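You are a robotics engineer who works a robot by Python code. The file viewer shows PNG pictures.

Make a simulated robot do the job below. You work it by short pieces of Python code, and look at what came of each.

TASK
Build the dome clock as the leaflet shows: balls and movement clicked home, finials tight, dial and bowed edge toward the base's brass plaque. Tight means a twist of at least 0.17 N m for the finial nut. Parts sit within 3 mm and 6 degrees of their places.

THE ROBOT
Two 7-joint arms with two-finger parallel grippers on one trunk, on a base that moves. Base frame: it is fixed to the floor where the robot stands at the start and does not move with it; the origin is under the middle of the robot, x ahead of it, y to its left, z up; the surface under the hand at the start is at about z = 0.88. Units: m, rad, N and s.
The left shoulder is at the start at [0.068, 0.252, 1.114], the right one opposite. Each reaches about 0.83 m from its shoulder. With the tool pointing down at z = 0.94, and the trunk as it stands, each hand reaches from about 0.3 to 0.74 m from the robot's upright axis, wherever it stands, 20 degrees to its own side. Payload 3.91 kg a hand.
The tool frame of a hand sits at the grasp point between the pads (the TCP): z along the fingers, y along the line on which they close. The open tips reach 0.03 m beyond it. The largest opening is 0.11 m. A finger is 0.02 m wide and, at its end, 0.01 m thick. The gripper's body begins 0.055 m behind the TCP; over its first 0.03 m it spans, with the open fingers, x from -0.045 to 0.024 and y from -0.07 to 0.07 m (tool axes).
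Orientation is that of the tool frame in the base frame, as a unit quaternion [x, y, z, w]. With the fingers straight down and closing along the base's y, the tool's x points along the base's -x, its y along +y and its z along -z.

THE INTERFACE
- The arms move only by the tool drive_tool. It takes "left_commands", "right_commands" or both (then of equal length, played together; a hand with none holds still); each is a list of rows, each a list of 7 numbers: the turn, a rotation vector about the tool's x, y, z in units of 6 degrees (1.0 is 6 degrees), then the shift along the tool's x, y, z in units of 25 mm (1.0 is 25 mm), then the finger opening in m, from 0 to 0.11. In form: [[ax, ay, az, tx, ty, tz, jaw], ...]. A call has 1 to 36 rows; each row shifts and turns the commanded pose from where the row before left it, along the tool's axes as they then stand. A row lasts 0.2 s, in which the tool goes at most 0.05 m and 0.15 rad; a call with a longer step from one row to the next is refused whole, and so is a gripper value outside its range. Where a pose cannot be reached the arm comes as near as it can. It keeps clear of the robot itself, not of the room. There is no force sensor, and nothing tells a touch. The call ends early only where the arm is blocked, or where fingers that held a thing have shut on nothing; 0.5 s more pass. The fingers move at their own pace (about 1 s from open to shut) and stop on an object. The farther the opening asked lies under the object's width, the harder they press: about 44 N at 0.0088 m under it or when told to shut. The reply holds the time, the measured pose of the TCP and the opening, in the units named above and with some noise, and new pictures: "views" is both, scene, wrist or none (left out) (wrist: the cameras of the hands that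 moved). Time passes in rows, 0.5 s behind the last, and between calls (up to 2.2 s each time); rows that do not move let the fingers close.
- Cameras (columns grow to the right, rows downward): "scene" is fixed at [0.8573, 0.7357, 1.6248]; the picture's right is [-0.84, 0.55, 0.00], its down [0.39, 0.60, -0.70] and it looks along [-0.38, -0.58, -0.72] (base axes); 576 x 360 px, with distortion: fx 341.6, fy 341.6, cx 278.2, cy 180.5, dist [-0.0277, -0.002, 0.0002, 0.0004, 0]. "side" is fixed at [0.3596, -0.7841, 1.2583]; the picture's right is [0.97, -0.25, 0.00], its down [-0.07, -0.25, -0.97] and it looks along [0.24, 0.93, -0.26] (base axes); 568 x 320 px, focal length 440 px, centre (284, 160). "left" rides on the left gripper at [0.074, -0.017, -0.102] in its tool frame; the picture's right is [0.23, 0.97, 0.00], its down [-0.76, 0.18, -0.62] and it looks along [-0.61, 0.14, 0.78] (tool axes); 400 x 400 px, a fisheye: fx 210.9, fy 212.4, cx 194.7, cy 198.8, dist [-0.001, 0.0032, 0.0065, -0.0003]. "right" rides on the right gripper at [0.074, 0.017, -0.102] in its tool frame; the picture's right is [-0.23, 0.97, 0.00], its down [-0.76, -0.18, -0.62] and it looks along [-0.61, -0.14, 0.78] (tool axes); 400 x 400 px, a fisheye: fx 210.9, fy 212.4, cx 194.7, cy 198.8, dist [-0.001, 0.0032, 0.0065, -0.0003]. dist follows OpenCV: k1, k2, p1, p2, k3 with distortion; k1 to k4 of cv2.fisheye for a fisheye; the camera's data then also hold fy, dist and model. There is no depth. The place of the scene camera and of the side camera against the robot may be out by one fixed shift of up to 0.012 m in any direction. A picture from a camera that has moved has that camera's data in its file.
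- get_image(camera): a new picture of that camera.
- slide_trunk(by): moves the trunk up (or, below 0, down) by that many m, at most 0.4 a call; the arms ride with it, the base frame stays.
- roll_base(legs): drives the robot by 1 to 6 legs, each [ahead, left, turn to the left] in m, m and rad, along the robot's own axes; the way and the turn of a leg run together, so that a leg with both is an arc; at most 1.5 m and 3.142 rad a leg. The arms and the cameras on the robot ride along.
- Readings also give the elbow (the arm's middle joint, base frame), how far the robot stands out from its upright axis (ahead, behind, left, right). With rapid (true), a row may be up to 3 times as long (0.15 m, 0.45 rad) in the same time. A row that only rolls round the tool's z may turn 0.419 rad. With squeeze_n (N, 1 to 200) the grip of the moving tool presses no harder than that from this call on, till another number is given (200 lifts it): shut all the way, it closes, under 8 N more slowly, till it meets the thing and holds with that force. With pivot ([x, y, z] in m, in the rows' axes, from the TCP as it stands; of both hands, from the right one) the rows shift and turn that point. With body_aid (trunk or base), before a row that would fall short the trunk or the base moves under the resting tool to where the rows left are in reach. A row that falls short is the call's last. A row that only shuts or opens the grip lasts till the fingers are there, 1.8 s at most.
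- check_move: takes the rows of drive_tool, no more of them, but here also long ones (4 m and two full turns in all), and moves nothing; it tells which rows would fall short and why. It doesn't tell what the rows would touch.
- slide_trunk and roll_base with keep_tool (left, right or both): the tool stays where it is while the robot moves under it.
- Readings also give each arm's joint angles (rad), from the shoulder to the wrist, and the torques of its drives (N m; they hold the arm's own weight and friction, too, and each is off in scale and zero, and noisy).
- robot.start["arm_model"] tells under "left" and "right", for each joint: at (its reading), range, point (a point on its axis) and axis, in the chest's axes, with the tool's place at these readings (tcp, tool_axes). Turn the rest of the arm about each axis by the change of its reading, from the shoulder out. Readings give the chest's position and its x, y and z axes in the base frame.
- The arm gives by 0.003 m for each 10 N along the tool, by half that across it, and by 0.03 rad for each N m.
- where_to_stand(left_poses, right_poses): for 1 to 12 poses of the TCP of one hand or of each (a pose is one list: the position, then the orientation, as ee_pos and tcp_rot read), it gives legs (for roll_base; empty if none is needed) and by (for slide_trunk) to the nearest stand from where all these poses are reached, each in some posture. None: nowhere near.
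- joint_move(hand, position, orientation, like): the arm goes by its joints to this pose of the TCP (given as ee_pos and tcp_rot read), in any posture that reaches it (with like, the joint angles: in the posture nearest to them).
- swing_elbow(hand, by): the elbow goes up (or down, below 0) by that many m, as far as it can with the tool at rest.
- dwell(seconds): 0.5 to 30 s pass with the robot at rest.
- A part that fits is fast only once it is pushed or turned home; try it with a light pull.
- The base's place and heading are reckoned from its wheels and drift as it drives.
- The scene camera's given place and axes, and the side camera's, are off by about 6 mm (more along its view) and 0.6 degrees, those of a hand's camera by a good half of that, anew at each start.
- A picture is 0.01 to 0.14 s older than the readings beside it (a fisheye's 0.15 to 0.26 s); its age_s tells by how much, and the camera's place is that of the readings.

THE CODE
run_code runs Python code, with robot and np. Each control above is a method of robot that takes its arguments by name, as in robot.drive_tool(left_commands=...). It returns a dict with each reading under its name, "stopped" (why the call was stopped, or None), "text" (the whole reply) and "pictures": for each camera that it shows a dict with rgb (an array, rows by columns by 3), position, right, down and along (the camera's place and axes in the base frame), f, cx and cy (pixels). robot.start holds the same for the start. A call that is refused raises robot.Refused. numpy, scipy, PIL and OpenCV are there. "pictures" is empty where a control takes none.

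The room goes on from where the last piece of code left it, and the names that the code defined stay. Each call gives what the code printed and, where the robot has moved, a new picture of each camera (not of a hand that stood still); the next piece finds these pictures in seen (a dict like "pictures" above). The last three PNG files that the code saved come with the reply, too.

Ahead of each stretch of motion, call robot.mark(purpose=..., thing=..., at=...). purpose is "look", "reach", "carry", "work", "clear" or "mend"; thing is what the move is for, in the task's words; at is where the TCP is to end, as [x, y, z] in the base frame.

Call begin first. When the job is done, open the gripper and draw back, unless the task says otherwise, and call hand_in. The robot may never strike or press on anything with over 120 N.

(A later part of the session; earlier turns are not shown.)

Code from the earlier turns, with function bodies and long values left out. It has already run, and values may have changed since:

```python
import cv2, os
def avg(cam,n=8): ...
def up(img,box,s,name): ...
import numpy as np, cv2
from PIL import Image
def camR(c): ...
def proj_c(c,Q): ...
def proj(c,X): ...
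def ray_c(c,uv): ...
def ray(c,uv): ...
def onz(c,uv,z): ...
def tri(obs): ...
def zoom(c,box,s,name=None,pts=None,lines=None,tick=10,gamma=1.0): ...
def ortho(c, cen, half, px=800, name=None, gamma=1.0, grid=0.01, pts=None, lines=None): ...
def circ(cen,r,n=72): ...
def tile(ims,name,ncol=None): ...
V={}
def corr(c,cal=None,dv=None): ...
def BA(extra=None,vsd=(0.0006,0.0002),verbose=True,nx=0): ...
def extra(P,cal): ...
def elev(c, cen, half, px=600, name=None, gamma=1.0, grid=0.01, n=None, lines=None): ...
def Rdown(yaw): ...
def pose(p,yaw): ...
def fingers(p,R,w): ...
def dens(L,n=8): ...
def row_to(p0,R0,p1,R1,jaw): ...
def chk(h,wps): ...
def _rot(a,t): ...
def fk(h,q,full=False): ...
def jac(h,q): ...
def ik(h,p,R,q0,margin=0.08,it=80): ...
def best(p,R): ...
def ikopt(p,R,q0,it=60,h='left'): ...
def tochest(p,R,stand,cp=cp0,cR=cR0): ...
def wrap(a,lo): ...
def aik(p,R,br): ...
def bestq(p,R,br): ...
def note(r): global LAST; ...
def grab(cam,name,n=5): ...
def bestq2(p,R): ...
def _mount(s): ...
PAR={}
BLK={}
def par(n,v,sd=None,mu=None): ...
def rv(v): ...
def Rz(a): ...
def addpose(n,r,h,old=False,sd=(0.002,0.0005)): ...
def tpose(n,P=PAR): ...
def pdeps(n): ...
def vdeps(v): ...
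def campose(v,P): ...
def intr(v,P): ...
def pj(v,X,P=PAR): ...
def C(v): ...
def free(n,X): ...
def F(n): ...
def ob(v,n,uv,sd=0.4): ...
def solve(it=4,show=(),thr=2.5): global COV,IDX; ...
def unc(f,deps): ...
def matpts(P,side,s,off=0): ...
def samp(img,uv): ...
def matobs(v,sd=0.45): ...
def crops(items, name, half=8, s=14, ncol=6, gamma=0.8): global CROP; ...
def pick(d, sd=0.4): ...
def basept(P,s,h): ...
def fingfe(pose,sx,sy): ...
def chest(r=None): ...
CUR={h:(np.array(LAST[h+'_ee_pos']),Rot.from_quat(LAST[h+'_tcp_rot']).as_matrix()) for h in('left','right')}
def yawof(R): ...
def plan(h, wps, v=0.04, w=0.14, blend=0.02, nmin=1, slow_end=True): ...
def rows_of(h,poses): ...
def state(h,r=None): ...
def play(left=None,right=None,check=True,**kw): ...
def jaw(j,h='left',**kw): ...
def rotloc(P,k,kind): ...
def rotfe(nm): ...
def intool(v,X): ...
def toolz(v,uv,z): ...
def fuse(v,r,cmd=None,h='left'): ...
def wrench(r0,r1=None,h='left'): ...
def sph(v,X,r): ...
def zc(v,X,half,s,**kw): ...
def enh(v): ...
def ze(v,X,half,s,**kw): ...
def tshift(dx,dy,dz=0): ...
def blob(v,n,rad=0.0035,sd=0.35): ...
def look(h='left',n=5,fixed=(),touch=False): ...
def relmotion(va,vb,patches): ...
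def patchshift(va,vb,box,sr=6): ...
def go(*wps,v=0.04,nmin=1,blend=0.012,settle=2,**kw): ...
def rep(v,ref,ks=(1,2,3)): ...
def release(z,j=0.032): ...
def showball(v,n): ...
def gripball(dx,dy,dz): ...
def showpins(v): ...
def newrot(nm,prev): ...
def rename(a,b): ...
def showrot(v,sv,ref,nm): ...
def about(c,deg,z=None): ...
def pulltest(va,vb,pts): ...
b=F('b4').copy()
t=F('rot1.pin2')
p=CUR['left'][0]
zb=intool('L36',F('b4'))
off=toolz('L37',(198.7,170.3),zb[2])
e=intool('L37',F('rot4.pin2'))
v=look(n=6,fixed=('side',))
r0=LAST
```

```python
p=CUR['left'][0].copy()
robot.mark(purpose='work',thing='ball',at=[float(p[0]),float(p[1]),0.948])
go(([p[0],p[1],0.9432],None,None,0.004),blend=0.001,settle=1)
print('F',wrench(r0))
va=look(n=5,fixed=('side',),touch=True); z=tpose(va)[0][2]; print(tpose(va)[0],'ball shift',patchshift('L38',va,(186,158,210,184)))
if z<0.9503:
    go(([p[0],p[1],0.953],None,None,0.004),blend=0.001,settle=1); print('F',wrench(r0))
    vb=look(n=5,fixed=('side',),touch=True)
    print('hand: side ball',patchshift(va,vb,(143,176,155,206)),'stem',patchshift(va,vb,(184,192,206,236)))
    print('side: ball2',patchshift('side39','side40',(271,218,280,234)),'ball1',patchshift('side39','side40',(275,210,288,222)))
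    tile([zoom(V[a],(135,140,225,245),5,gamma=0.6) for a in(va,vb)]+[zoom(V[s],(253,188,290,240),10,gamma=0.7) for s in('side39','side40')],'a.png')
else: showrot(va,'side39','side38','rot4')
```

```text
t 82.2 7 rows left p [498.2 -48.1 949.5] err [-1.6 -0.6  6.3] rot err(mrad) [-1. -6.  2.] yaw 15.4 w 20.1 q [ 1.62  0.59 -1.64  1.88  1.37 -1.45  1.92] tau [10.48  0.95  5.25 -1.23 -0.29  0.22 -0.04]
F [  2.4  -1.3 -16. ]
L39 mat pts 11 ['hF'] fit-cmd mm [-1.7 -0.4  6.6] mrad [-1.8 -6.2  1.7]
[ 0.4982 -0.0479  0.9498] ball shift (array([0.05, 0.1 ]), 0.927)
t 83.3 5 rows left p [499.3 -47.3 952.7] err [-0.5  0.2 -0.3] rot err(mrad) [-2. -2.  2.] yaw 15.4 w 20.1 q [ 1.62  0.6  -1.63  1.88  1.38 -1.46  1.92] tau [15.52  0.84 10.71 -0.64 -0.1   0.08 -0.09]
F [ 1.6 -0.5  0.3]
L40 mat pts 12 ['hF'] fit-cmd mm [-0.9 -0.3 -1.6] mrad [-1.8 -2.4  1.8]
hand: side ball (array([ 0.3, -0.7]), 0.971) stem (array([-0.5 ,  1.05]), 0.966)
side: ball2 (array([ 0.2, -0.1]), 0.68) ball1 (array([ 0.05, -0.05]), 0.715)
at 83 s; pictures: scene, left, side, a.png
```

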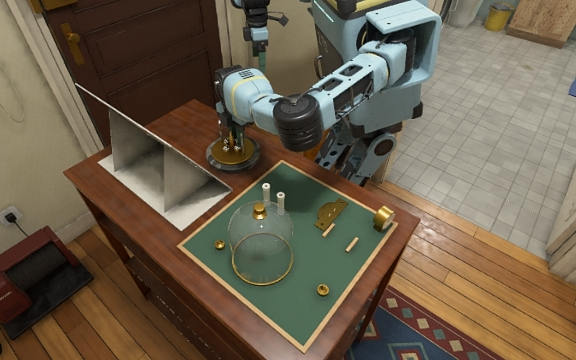

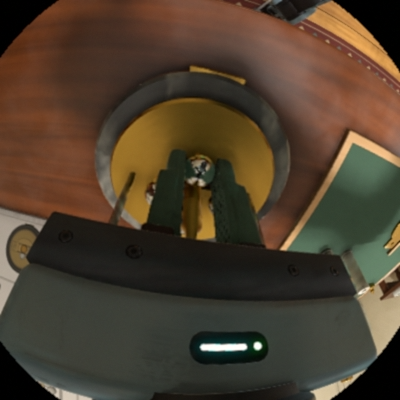

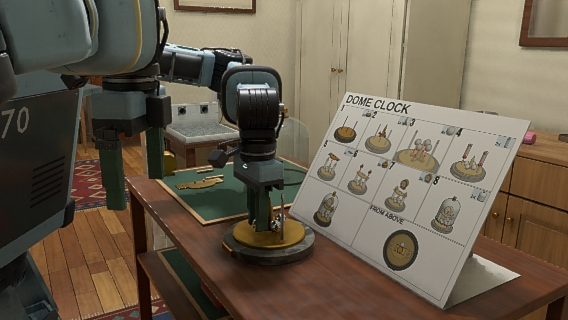

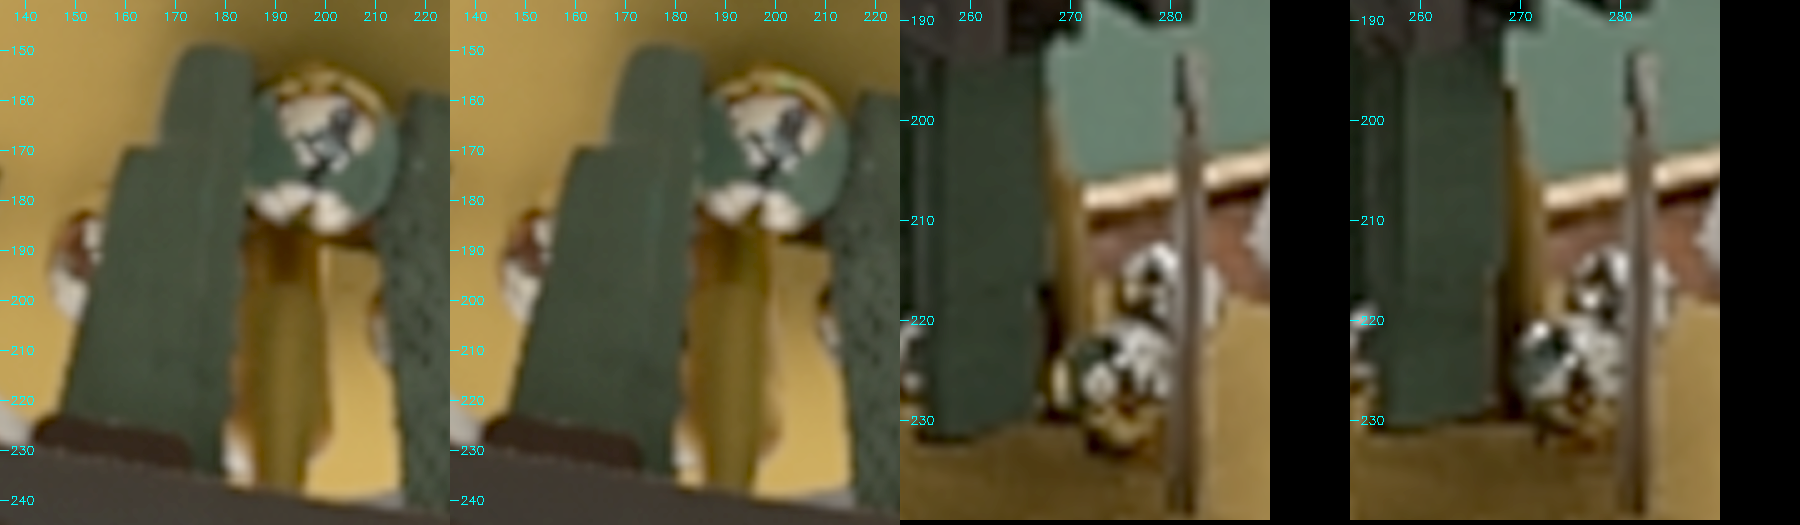

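```python
for a,g,n in(('L18','L13','b1'),('L24','L21','b2'),('L30','L27','b3'),('L33','L27','b3'),('L39','L36','b4')): print(n,'ball height over disc',round((tpose(a)[0][2]-intool(g,F(n))[2]-PAR['base'][2])*1e3,1))
go(([p[0]-0.0004,p[1]-0.0001,0.957],None,None,0.002),blend=0.001,settle=2); print('F',wrench(r0))
vc=look(n=5,fixed=('side',),touch=True)
print('hand: side ball',patchshift(vb,vc,(143,176,155,206)),'stem',patchshift(vb,vc,(184,192,206,236)),'pad',patchshift(vb,vc,(186,148,212,160)))
print('side: ball2',patchshift('side40','side41',(271,218,280,234)),'ball1',patchshift('side40','side41',(275,210,288,222)))
tile([zoom(V[a],(135,140,225,245),5,gamma=0.6) for a in(vb,vc)]+[zoom(V[s],(248,188,290,240),10,gamma=0.7) for s in('side40','side41')],'a.png')
```

```text
b1 ball height over disc 16.0
b2 ball height over disc 16.2
b3 ball height over disc 16.4
b3 ball height over disc 15.8
b4 ball height over disc 16.9
t 84.6 6 rows left p [499.1 -47.3 956.9] err [-0.3  0.3 -0.1] rot err(mrad) [-2. -2.  2.] yaw 15.4 w 20.1 q [ 1.65  0.6  -1.64  1.89  1.4  -1.46  1.92] tau [15.53  0.62 11.19 -0.6  -0.02  0.09 -0.08]
F [ 1.2 -0.6  1.5]
L41 mat pts 12 ['hF'] fit-cmd mm [-0.6  0.   0. ] mrad [-1.4 -1.5  2.2]
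hand: side ball (array([ 0.05, -0.45]), 0.973) stem (array([ 0.3, -1.6]), 0.975) pad (array([-0.05, -0.05]), 0.886)
side: ball2 (array([ 0.  , -2.85]), 0.772) ball1 (array([ 0.15, -2.05]), 0.562)
at 85 s; pictures: scene, left, side, a.png
```

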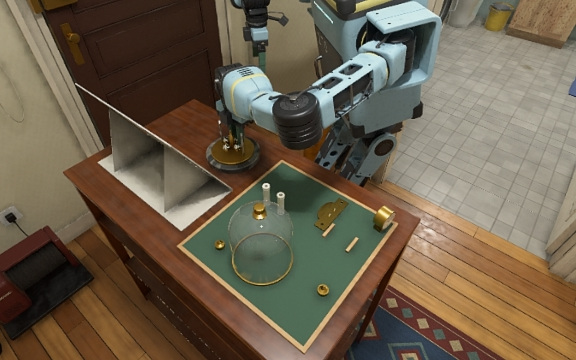

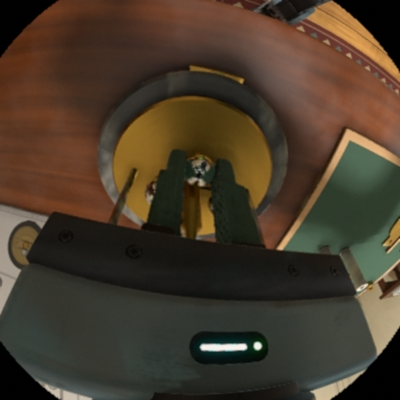

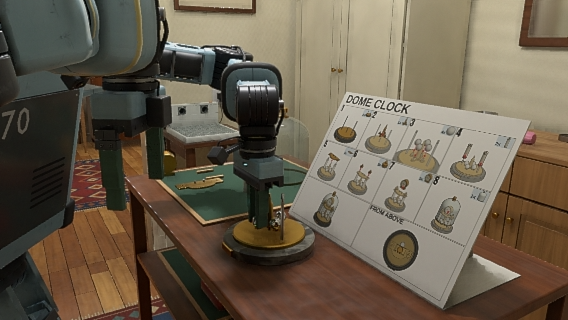

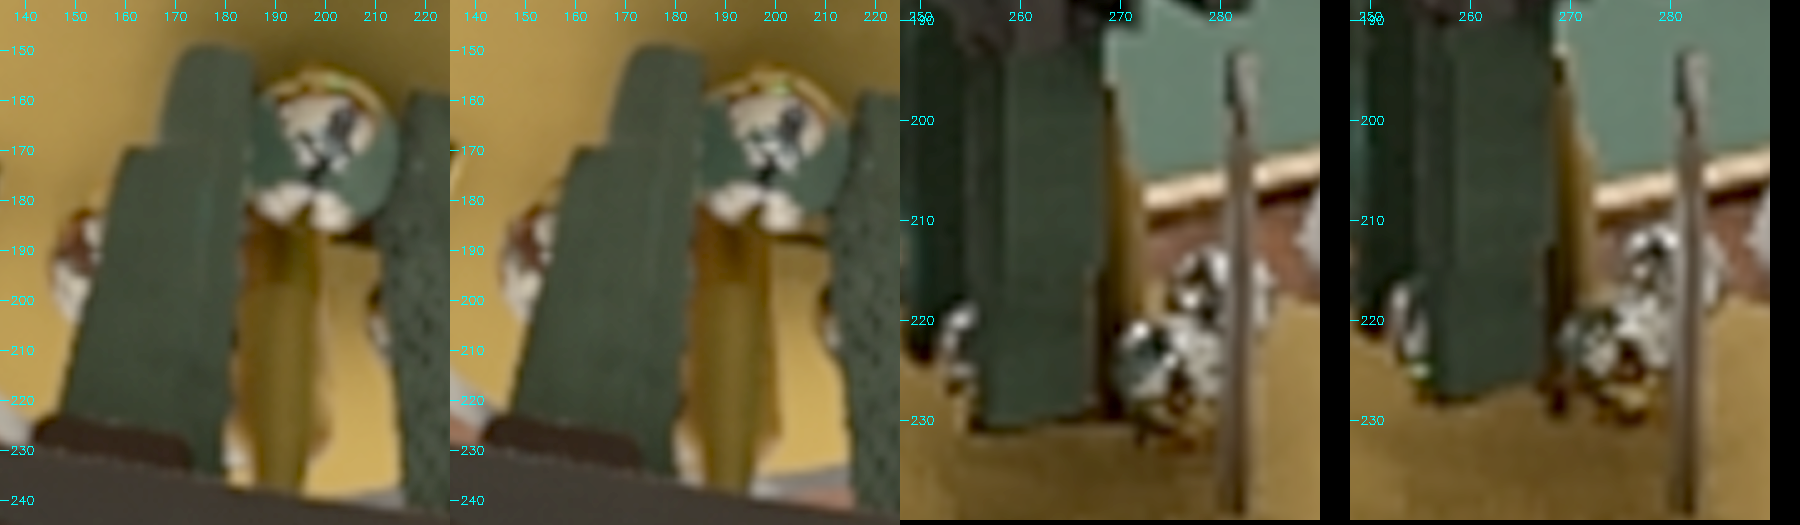

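```python
p=CUR['left'][0].copy()
go(([p[0],p[1],0.9425],None,None,0.005),blend=0.001,settle=0); print('F',wrench(r0))
robot.mark(purpose='clear',thing='ball',at=[float(p[0]),float(p[1]),1.04])
release(0.9492)
c=F('c1').copy(); print(c,F('c2')); AUTO=['hN','hF','c1','c2']
robot.mark(purpose='reach',thing='column',at=[float(c[0]),float(c[1]),0.965])
go(([p[0],p[1],1.0],None,0.032,0.03),([p[0],p[1]+0.003,1.05],None),([c[0]-0.003,c[1]-0.015,1.05],16,0.036),([c[0],c[1],1.025],16),([c[0],c[1],1.0],16,None,0.025))
v=look(n=8,fixed=('side',))
tile([zoom(V[v],(150,95,300,215),5,gamma=0.7,lines=[pj(v,circ(F(n)-[0,0,h],r)) for n in('c1','c2') for h,r in((0,0.01),(0.072,0.0085))]),zoom(V['side42'],(246,190,296,240),12,gamma=0.7,lines=[sph('side42',F('rot4.ball%d'%k),0.011) for k in range(4)])],'a.png')
print(intool(v,F('c1')))
```

```text
t 85.6 4 rows left p [497.7 -46.9 949.5] err [-1.7  0.7  7. ] rot err(mrad) [ 1. -6.  2.] yaw 15.4 w 20.1 q [ 1.63  0.59 -1.65  1.87  1.38 -1.45  1.92] tau [ 9.65 -0.11  5.38 -1.49 -0.71  1.09 -0.03]
F [  4.1  -6.  -19.7]
t 86.7 4 rows left p [500.1 -48.5 949.3] err [ 0.7 -0.9  0.1] rot err(mrad) [-0.  2.  2.] yaw 15.4 w 32.1 q [ 1.64  0.59 -1.64  1.87  1.38 -1.45  1.92] tau [14.95  0.73  9.86  0.    0.03  0.08  0.  ]
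[0.5432 0.1973 0.9608] [0.5283 0.245  0.9608]
t 89.6 14 rows left p [541.7 199.1 999.7] err [-1.5  1.8 -0.3] rot err(mrad) [-2. -0. -2.] yaw 15.9 w 34.9 q [ 1.67  1.31 -1.56  2.08  1.48 -1.48  1.4 ] tau [ 9.83  1.24  9.9  -0.65  0.14  0.03  0.  ]
L42 mat pts 28 ['hN', 'hF', 'c1', 'c2'] fit-cmd mm [-1.2  0.7 -0. ] mrad [-1.8  0.7 -1.2]
[-0.001  -0.001   0.0392]
at 90 s; pictures: scene, left, side, a.png
```

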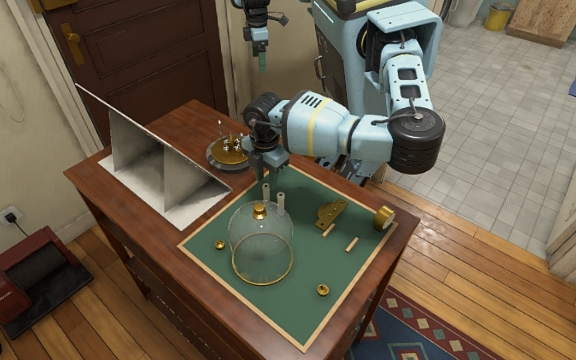

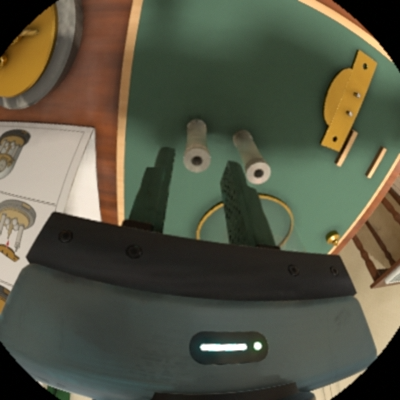

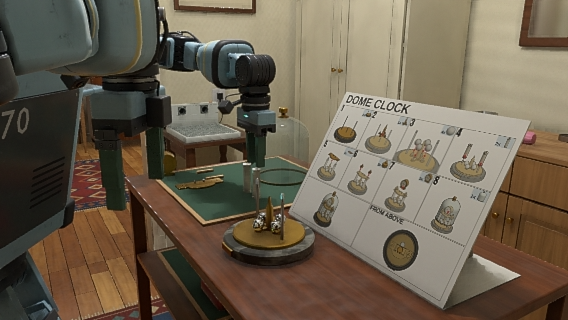

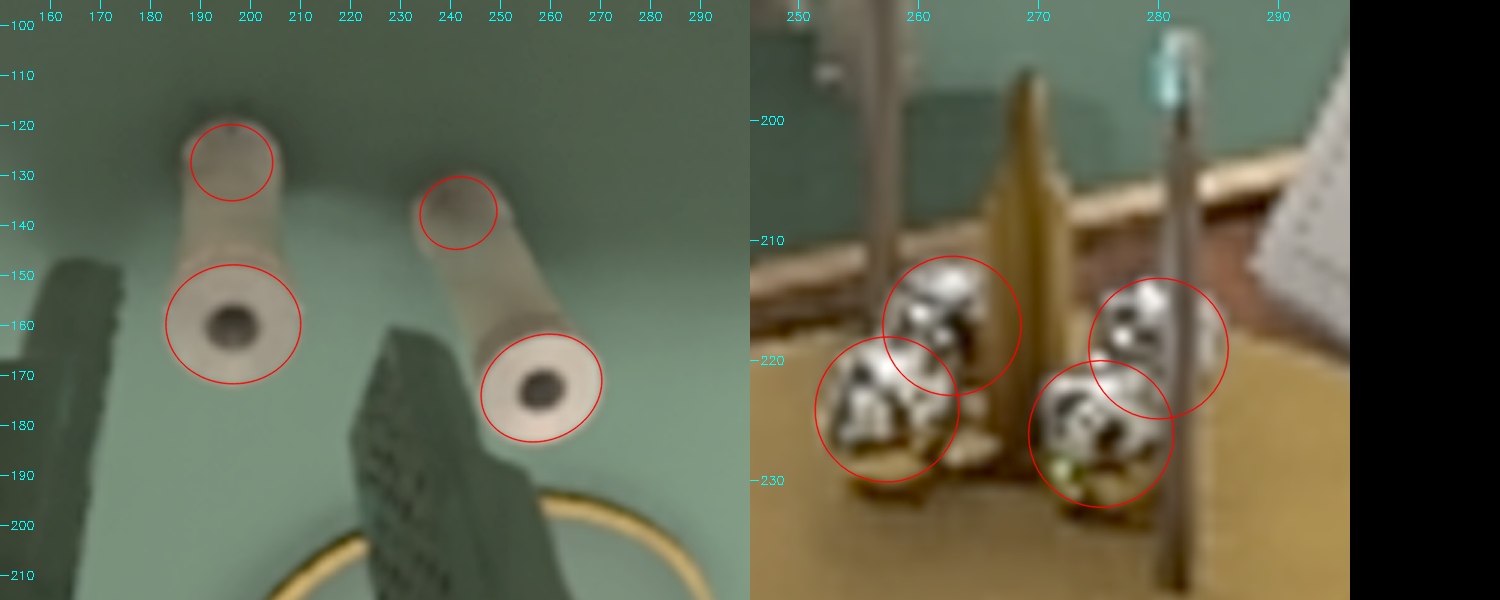

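```python
def grip(dx,dy,dz,j1,j2,sq,v=0.012):
    p=tshift(dx,dy,dz); P=plan('left',[(p,None,j1)],v=v); R=P[-1][1]
    play(left=P+[(p,R,j2),(p,R,0.0)],squeeze_n=sq)
e=intool('L42',F('c1')); grip(e[0]*0.8,(e[1]-0.0002)*0.8,e[2]-0.008,0.03,0.026,35)
AUTO=['hN','hF','c2']
vg=look(n=4); print(intool(vg,F('c1')))
t=F('pRt'); p=CUR['left'][0]
robot.mark(purpose='carry',thing='column',at=[float(t[0]),float(t[1]),0.99])
go(([p[0],p[1],1.03],16),([p[0]-0.002,p[1]-0.09,1.112],16),([t[0],t[1],1.112],16),blend=0.025)
v=look(n=8,fixed=('side',))
def showcol(v,vg,n,post):
    o=intool(vg,F(n)); p,R=tpose(v); top=p+R@o; H=F(n)[2]-PAR['mat'][2]; bot=p+R@(o+[0,0,H]); s='side'+v[1:]
    L=[circ(top,0.01),circ(top,0.0038),circ(bot,0.01),circ(F(post),0.0015)]
    print('top',pj(v,top)[0].round(1),'bottom',pj(v,bot)[0].round(1),'post',pj(v,F(post))[0].round(1))
    tile([zoom(V[v],(175,110,225,205),8,gamma=0.7),zoom(V[v],(175,110,225,205),8,gamma=0.7,lines=[pj(v,l) for l in L]),zc(s,bot,27,14,gamma=0.7,lines=[pj(s,l) for l in L])],'a.png')
showcol(v,vg,'c1','pRt')
```

```text
t 91.7 6 rows left p [542.9 197.6 968.6] err [-1.4  1.  -0.2] rot err(mrad) [-2.  2. -2.] yaw 15.9 w 18.2 q [ 1.6   1.29 -1.58  2.05  1.43 -1.42  1.4 ] tau [ 9.82  1.91  9.59 -0.59  0.19  0.08 -0.04]
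L43 mat pts 19 ['hN', 'hF', 'c2'] fit-cmd mm [-0.6  0.7 -0.1] mrad [-0.9  1.4 -1. ]
[ 0.0004 -0.      0.008 ]
t 94.5 13 rows left p [ 536.4  -85.9 1111.2] err [ 1.2  0.6 -0.8] rot err(mrad) [-2.  2. -2.] yaw 15.9 w 18.2 q [ 1.9   0.48 -1.5   1.68  1.67 -1.67  1.83] tau [16.87  0.52 10.83 -1.48  0.18  0.13 -0.07]
L44 mat pts 25 ['hN', 'hF', 'c2'] fit-cmd mm [-0.1  0.4 -0.5] mrad [-0.3  1.7  0. ]
top [198.9 182.7] bottom [197.7 137.7] post [196.8 125.9]
at 94 s; pictures: scene, left, side
```

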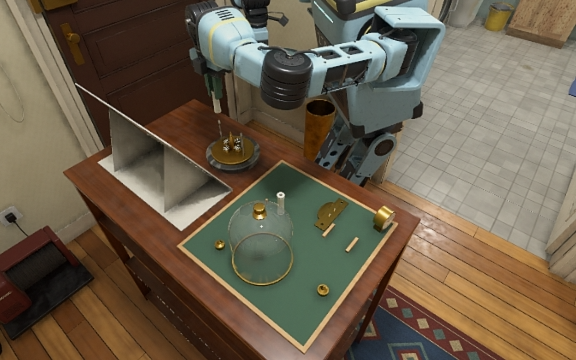

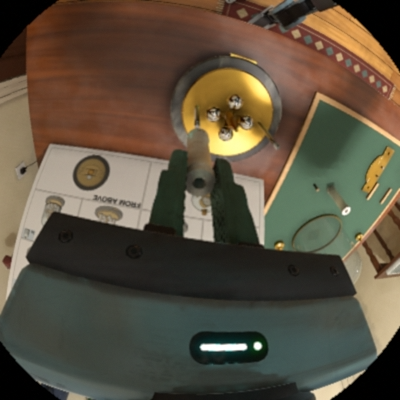

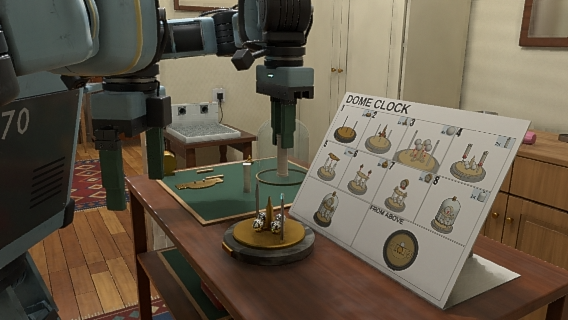

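```python
showcol('L44','L43','c1','pRt'); os.replace('a.png','d.png')
X=F('c1')-[0,0,0.066]; grab('scene','scene44',3)
tile([zc(s,X,14,14,gamma=0.7) for s in('L44','side44','scene44')],'b.png')
```

```text
top [198.9 182.7] bottom [197.7 137.7] post [196.8 125.9]
at 94 s; pictures: b.png
```

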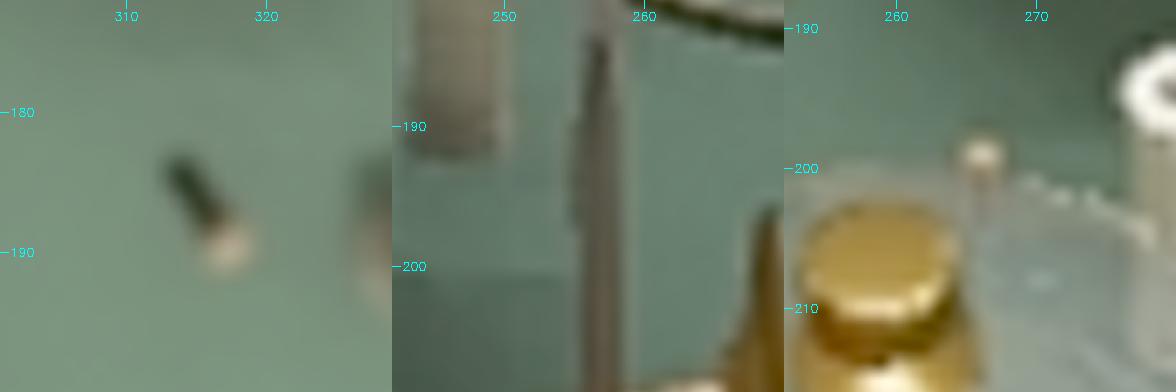

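```python
def tile(ims,name,ncol=None):
    ncol=ncol or len(ims); rows=[]
    for k in range(0,len(ims),ncol):
        r=ims[k:k+ncol]; h=max(i.shape[0] for i in r); rows.append(np.hstack([np.pad(i,((0,h-i.shape[0]),(0,0),(0,0))) for i in r]))
    w=max(r.shape[1] for r in rows); Image.fromarray(np.vstack([np.pad(r,((0,0),(0,w-r.shape[1]),(0,0))) for r in rows])).save(name)
showcol('L44','L43','c1','pRt')
```

```text
top [198.9 182.7] bottom [197.7 137.7] post [196.8 125.9]
at 94 s; pictures: a.png
```

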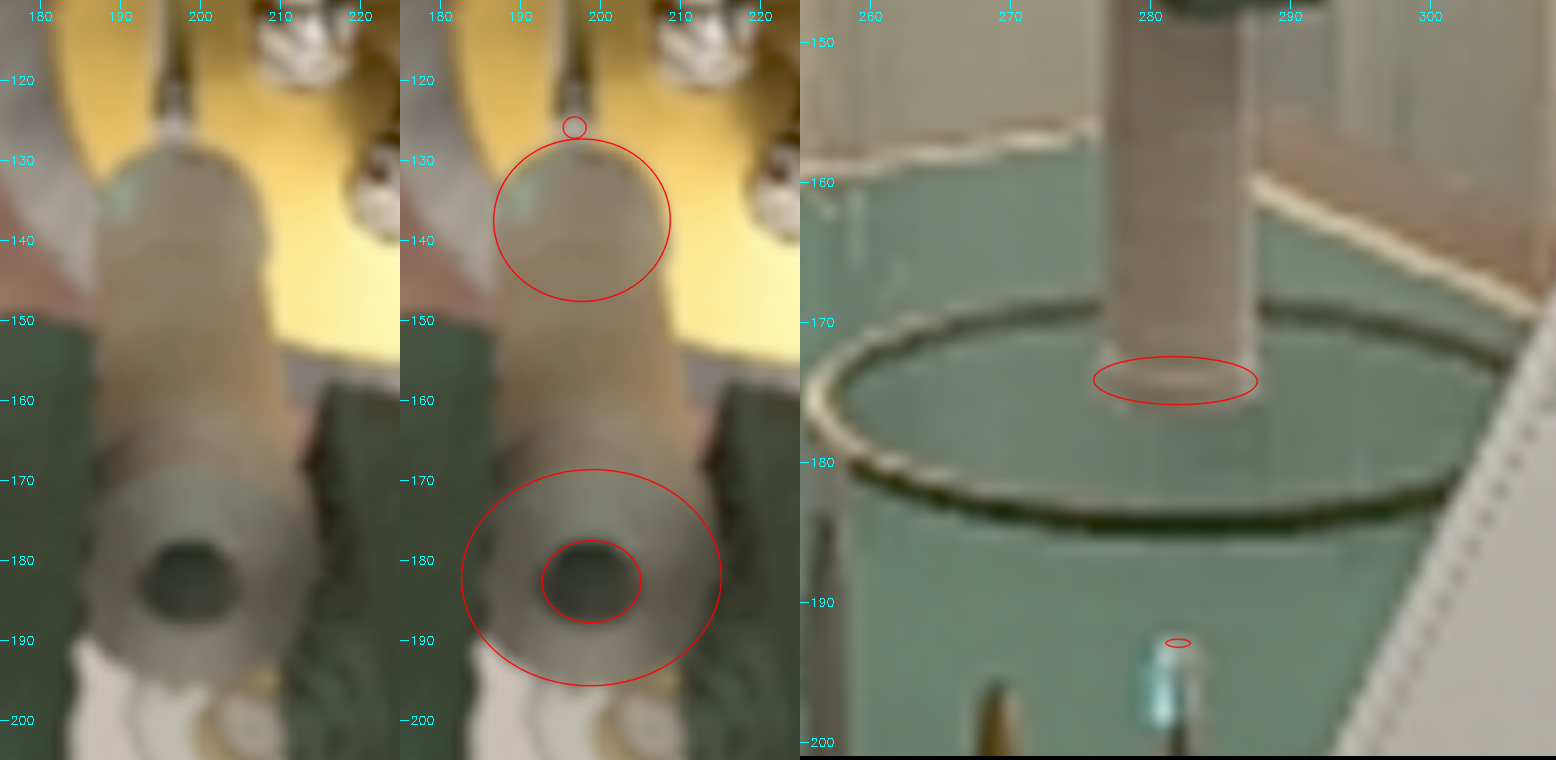

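```python
def threadcol(v,vg,n,post,dx=0):
    o=intool(vg,F(n)); e=intool(v,F(post)); H=F(n)[2]-PAR['mat'][2]; print(o,e)
    p=tshift(e[0]-o[0]+dx,e[1]-0.0001); r0=LAST; z0=F(post)[2]+H+o[2]; zs=PAR['base'][2]+H+o[2]
    go(([p[0],p[1],z0+0.005],None,None,0.015),([p[0],p[1],z0-0.012],None,None,0.006),blend=0.001,settle=0)
    f=wrench(r0); print('F',f)
    if abs(f[2])<5 and LAST['left_ee_pos'][2]-CUR['left'][0][2]<0.002:
        go(([p[0],p[1],zs+0.008],None,None,0.02),([p[0],p[1],zs-0.001],None,None,0.005),blend=0.001,settle=1)
threadcol('L44','L43','c1','pRt',0.0002)
v=look(n=5,fixed=('side',),touch=True)
tile([zoom(V[v],(150,100,280,225),4.5,gamma=0.7),zoom(V['side45'],(246,180,302,246),9,gamma=0.7,lines=[pj('side45',circ(F('pRf'),0.01))])],'a.png')
```

```text
[ 0.0004 -0.      0.008 ] [-0.0002 -0.0005  0.114 ]
t 96.0 6 rows left p [ 536.3  -86.5 1064.4] err [ 0.6  0.5 -1.2] rot err(mrad) [-2.  2. -2.] yaw 15.9 w 18.2 q [ 1.83  0.48 -1.53  1.69  1.59 -1.61  1.84] tau [17.02  0.42 10.68 -1.02  0.09  0.07  0.  ]
F [ 0.2  0.3 -0.1]
t 97.7 8 rows left p [534.4 -86.3 990.6] err [-1.3  0.7  1.5] rot err(mrad) [-2.  2. -2.] yaw 15.9 w 18.2 q [ 1.72  0.48 -1.61  1.68  1.48 -1.5   1.83] tau [15.15  0.08  9.07 -0.9   0.04  0.24 -0.01]
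L45 mat pts 13 [] fit-cmd mm [-0.7 -0.1  1.7] mrad [-1.8  1.1 -2. ]
at 98 s; pictures: scene, left, side, a.png
```

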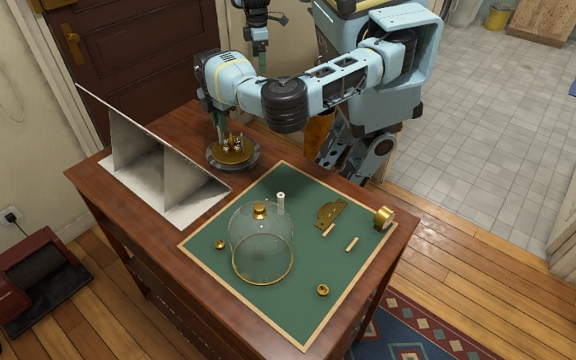

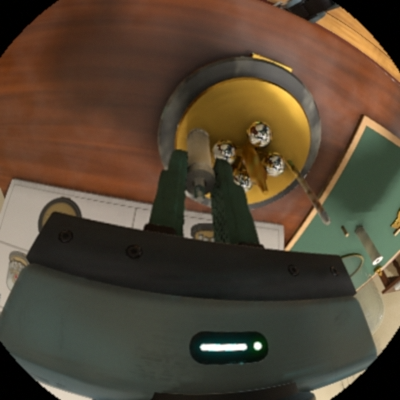

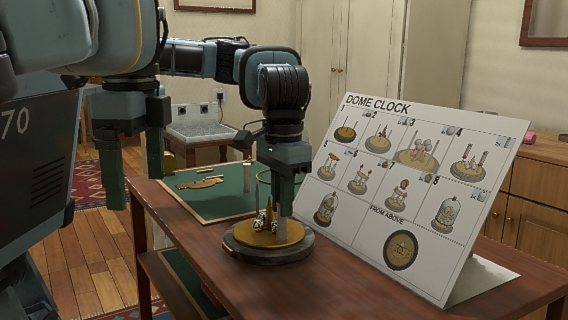

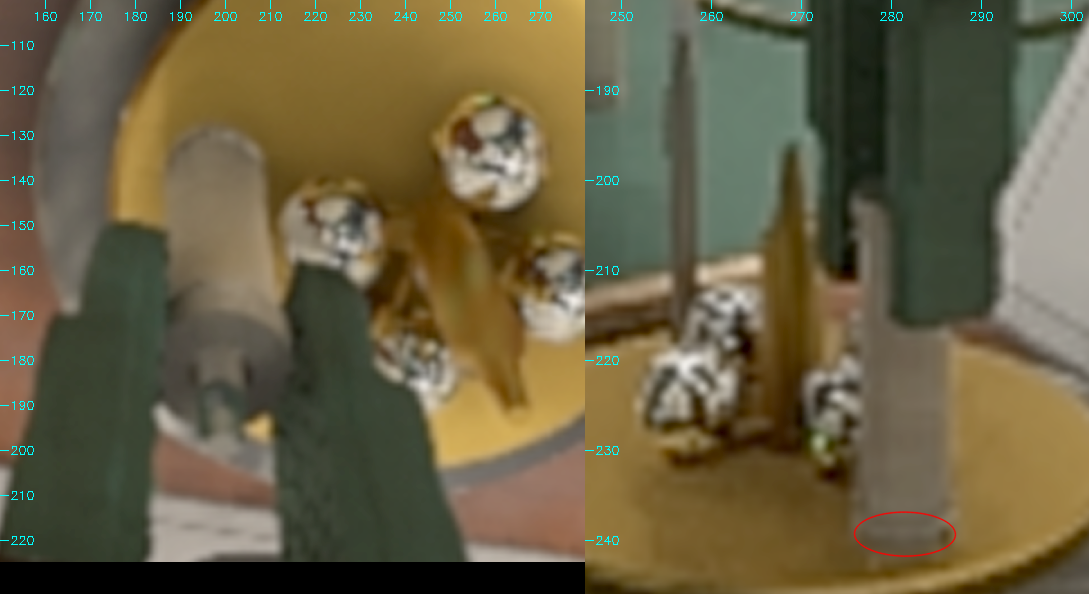

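```python
p=CUR['left'][0].copy()
robot.mark(purpose='clear',thing='column',at=[float(p[0]),float(p[1]),1.05])
jaw(0.032)
c=F('c2').copy()
robot.mark(purpose='reach',thing='column',at=[float(c[0]),float(c[1]),0.969])
go(([p[0],p[1],1.03],None,0.032,0.03),([p[0],p[1]+0.01,1.055],None),([c[0],c[1]-0.02,1.055],16,0.036),([c[0]+0.0005,c[1]-0.0005,1.025],16),([c[0]+0.0005,c[1]-0.0005,1.0],16,None,0.025))
v=look(n=6); e=intool(v,F('c2')); print(e)
assert (v,'c2') in BLK and np.abs(e[:2]).max()<0.003
grip(e[0]*0.8,(e[1]-0.0002)*0.8,e[2]-0.008,0.03,0.026,35)
AUTO=['hN','hF']
vg=look(n=4); print(intool(vg,F('c2')))
assert 0.017<LAST['left_gripper_width']<0.02
t=F('pLt'); p=CUR['left'][0]
robot.mark(purpose='carry',thing='column',at=[float(t[0]),float(t[1]),0.99])
go(([p[0],p[1],1.03],16),([p[0]-0.008,p[1]-0.09,1.112],16),([t[0],t[1],1.112],16),blend=0.025)
v=look(n=8,fixed=('side',))
showcol(v,vg,'c2','pLt')
```

```text
t 98.3 1 rows left p [536.4 -86.8 988. ] err [ 0.7  0.2 -1.1] rot err(mrad) [-0.  2. -2.] yaw 15.9 w 32.2 q [ 1.71  0.48 -1.61  1.68  1.48 -1.49  1.83] tau [16.9   0.69 10.65 -0.53  0.11  0.13 -0.03]
t 101.4 15 rows left p [ 527.2  244.5 1000.4] err [-1.8  0.2  0.4] rot err(mrad) [ 1.  8. -2.] yaw 15.9 w 35.2 q [ 1.66  1.45 -1.57  2.12  1.49 -1.47  1.3 ] tau [ 8.11  1.19  9.7  -0.57  0.12 -0.08 -0.01]
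L46 mat pts 33 ['hN', 'hF', 'c2'] fit-cmd mm [-1.6  0.3  0.1] mrad [ 0.4  4.8 -0.7]
[-0.0014 -0.0002  0.0394]
t 103.3 6 rows left p [528.5 244.1 967.7] err [-1.7 -0.2 -0.9] rot err(mrad) [-4. -3. -0.] yaw 16.0 w 18.5 q [ 1.6   1.44 -1.6   2.1   1.43 -1.38  1.3 ] tau [ 7.84  1.96  9.72 -0.43  0.18  0.11 -0.04]
L47 mat pts 21 ['hN', 'hF'] fit-cmd mm [-1.2 -0.2 -0.7] mrad [-3.2 -0.4 -0.5]
[0.0002 0.0009 0.0073]
t 105.8 12 rows left p [ 508.1    6.9 1112.6] err [-0.7  1.3  0.6] rot err(mrad) [-4. -3. -0.] yaw 16.0 w 18.2 q [ 1.92  0.76 -1.5   1.99  1.7  -1.67  1.86] tau [14.07 -0.55 10.59 -1.84  0.14  0.16  0.  ]
L48 mat pts 26 ['hN', 'hF'] fit-cmd mm [-0.1  0.6  0.1] mrad [-1.2 -0.2 -0.9]
top [200.2 183.9] bottom [198.6 138.4] post [196.8 125.6]
at 106 s; pictures: scene, left, side, a.png
```

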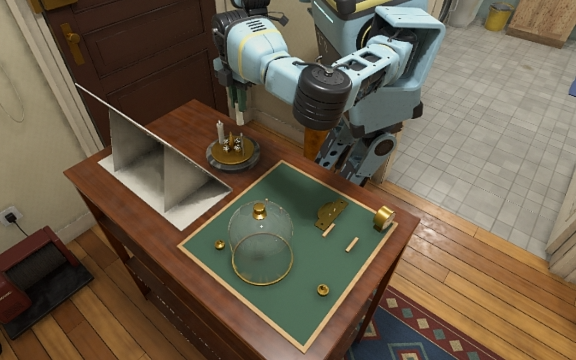

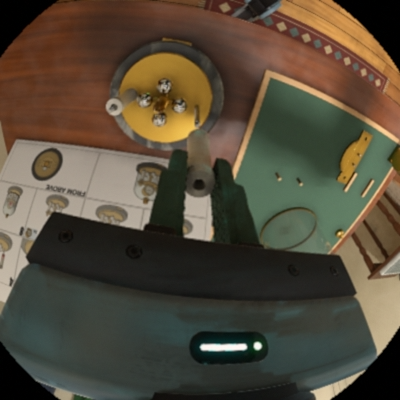

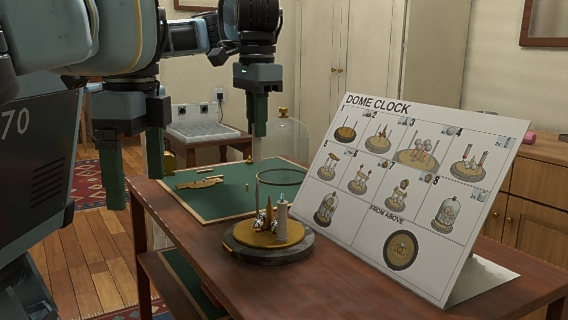

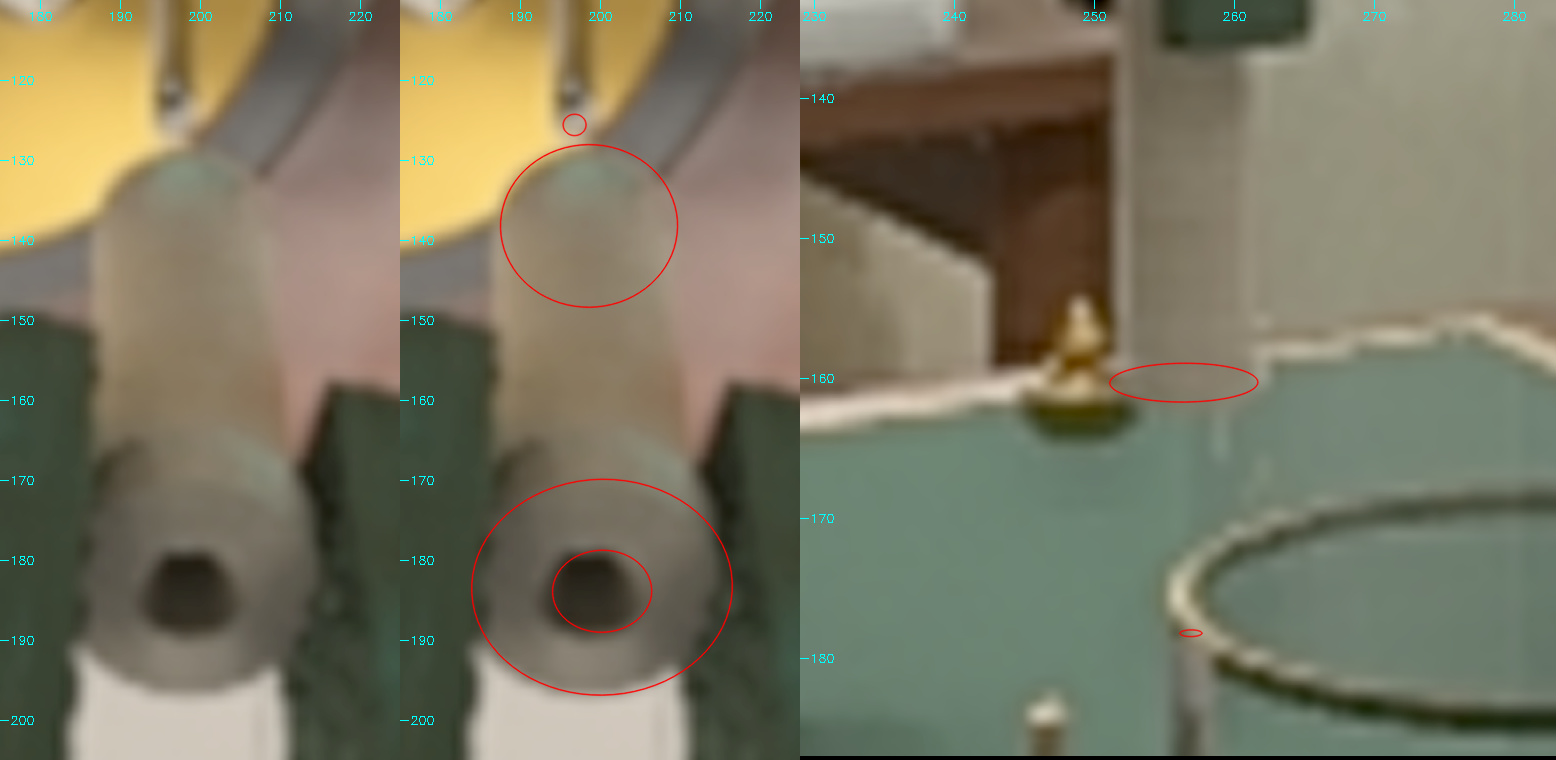

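```python
threadcol('L48','L47','c2','pLt',0.0004)
v=look(n=5,fixed=('side',),touch=True)
tile([zoom(V[v],(120,100,250,225),4.5,gamma=0.7),zoom(V['side49'],(240,175,296,243),9,gamma=0.7,lines=[pj('side49',circ(F('pLf'),0.01))])],'a.png')
hN,hF=F('hN'),F('hF'); print(hN,hF,np.linalg.norm(hN-hF),np.degrees(np.arctan2(*(hF-hN)[1::-1])),PAR['mat'][2])
cen=(hN+hF)/2
tile([ortho(C('L6'),cen,0.07,700,gamma=0.7),zoom(V['side48'],(170,170,226,194),12,gamma=0.7),],'b.png')
```

```text
[0.0002 0.0009 0.0073] [ 0.     -0.0005  0.1145]
t 107.3 6 rows left p [ 508.8    5.2 1064.6] err [ 0.1  0.2 -0.3] rot err(mrad) [-4. -3. -0.] yaw 16.0 w 18.2 q [ 1.83  0.77 -1.54  2.01  1.61 -1.61  1.87] tau [14.38  0.53 10.27 -1.46  0.08  0.16 -0.03]
F [ 0.2  0.2 -0.5]
t 109.0 8 rows left p [508.    5.6 989.4] err [-0.7  0.6  1. ] rot err(mrad) [-4. -3. -0.] yaw 16.0 w 18.2 q [ 1.71  0.76 -1.62  1.99  1.46 -1.48  1.86] tau [12.1   0.18  8.29 -0.98 -0.13  0.34 -0.02]
L49 mat pts 16 ['hF'] fit-cmd mm [-0.1 -0.   1.7] mrad [-3.7 -1.5 -1.1]
[0.371  0.3123 0.8934] [0.4627 0.3404 0.8935] 0.09590188033015032 17.055682915699734 0.8885931590247467
at 109 s; pictures: scene, left, side, a.png, b.png
```

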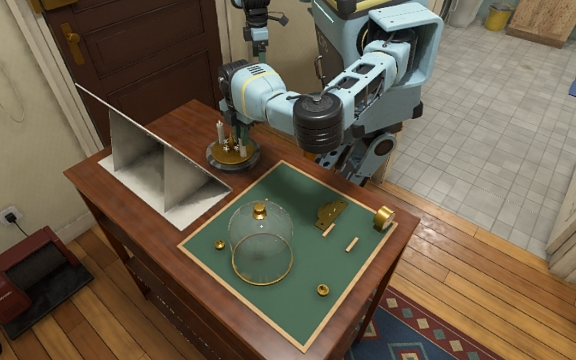

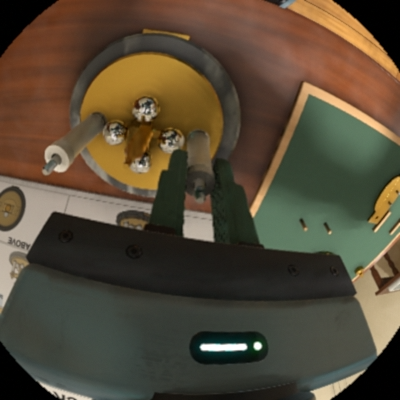

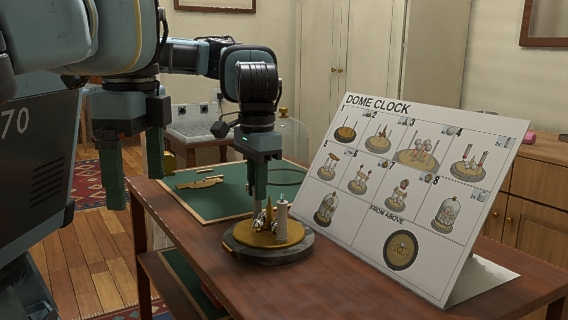

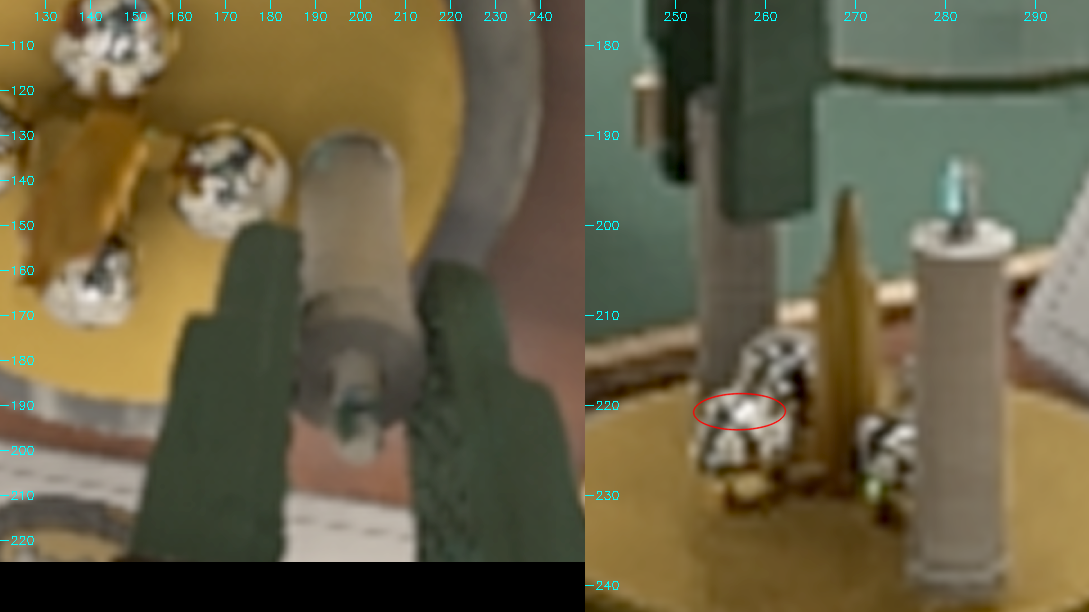

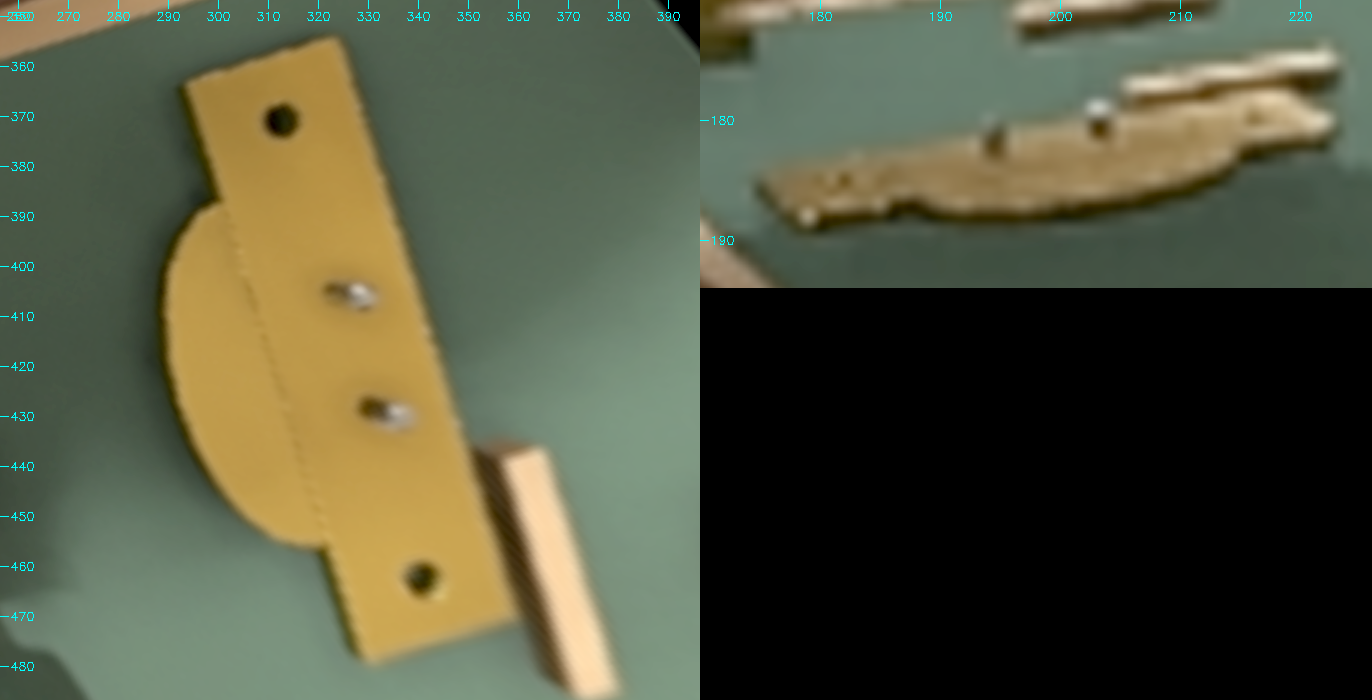

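```python
print(unc(lambda P:np.array([P['mat'][2]+P['fing'][0],P['X_hN'][2]-P['mat'][2]]),['mat','fing','X_hN']))
p=CUR['left'][0].copy()
robot.mark(purpose='clear',thing='column',at=[float(p[0]),float(p[1]),1.05])
jaw(0.032)
R=Rdown(17.06); c=cen+R[:,1]*-0.0095
robot.mark(purpose='reach',thing='plate with the bowed edge',at=[float(c[0]),float(c[1]),0.918])
go(([p[0],p[1],1.03],None,0.032,0.03),([p[0]-0.003,p[1]+0.01,1.05],None),([c[0]+0.01,c[1]-0.04,1.0],17.06,0.068),([c[0],c[1],0.965],17.06),([c[0],c[1],0.932],17.06,None,0.02))
v=look(n=8,fixed=('side',)); r0=LAST
print(intool(v,F('hN')),intool(v,F('hF')))
def toolpts(v,L): p,R=tpose(v); return np.array(L)@R.T+p
z=intool(v,F('hN'))[2]
tile([ortho(C(v),cen,0.07,700,gamma=0.6,lines=[toolpts(v,[[-0.01,s*0.0255,z],[0.01,s*0.0255,z]]) for s in(-1,1)],pts=[F('hN'),F('hF')]),zoom(V['side50'],(240,175,296,243),10,gamma=0.7)],'a.png')
```

```text
(array([0.9173, 0.0048]), array([0.0004, 0.0002]))
t 109.6 1 rows left p [508.3   4.8 988.2] err [-0.4 -0.2 -0.2] rot err(mrad) [-4. -3. -0.] yaw 16.0 w 32.0 q [ 1.7   0.76 -1.63  1.99  1.45 -1.48  1.87] tau [14.19  0.86 10.08 -0.26  0.1   0.13 -0.02]
t 112.7 15 rows left p [417.2 316.7 931.6] err [-2.4 -0.6 -0.4] rot err(mrad) [-6. -3.  1.] yaw 17.1 w 68.4 q [ 1.59  1.82 -1.83  2.38  1.26 -1.21  1.25] tau [ 2.    2.19  7.77  0.43  0.19 -0.06  0.  ]
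L50 mat pts 24 ['hN', 'hF'] fit-cmd mm [-1.1  0.1  0.1] mrad [-3.5 -0.9 -2.1]
[0.047  0.0091 0.0386] [-0.0489  0.0093  0.0385]
at 113 s; pictures: scene, left, side, a.png
```

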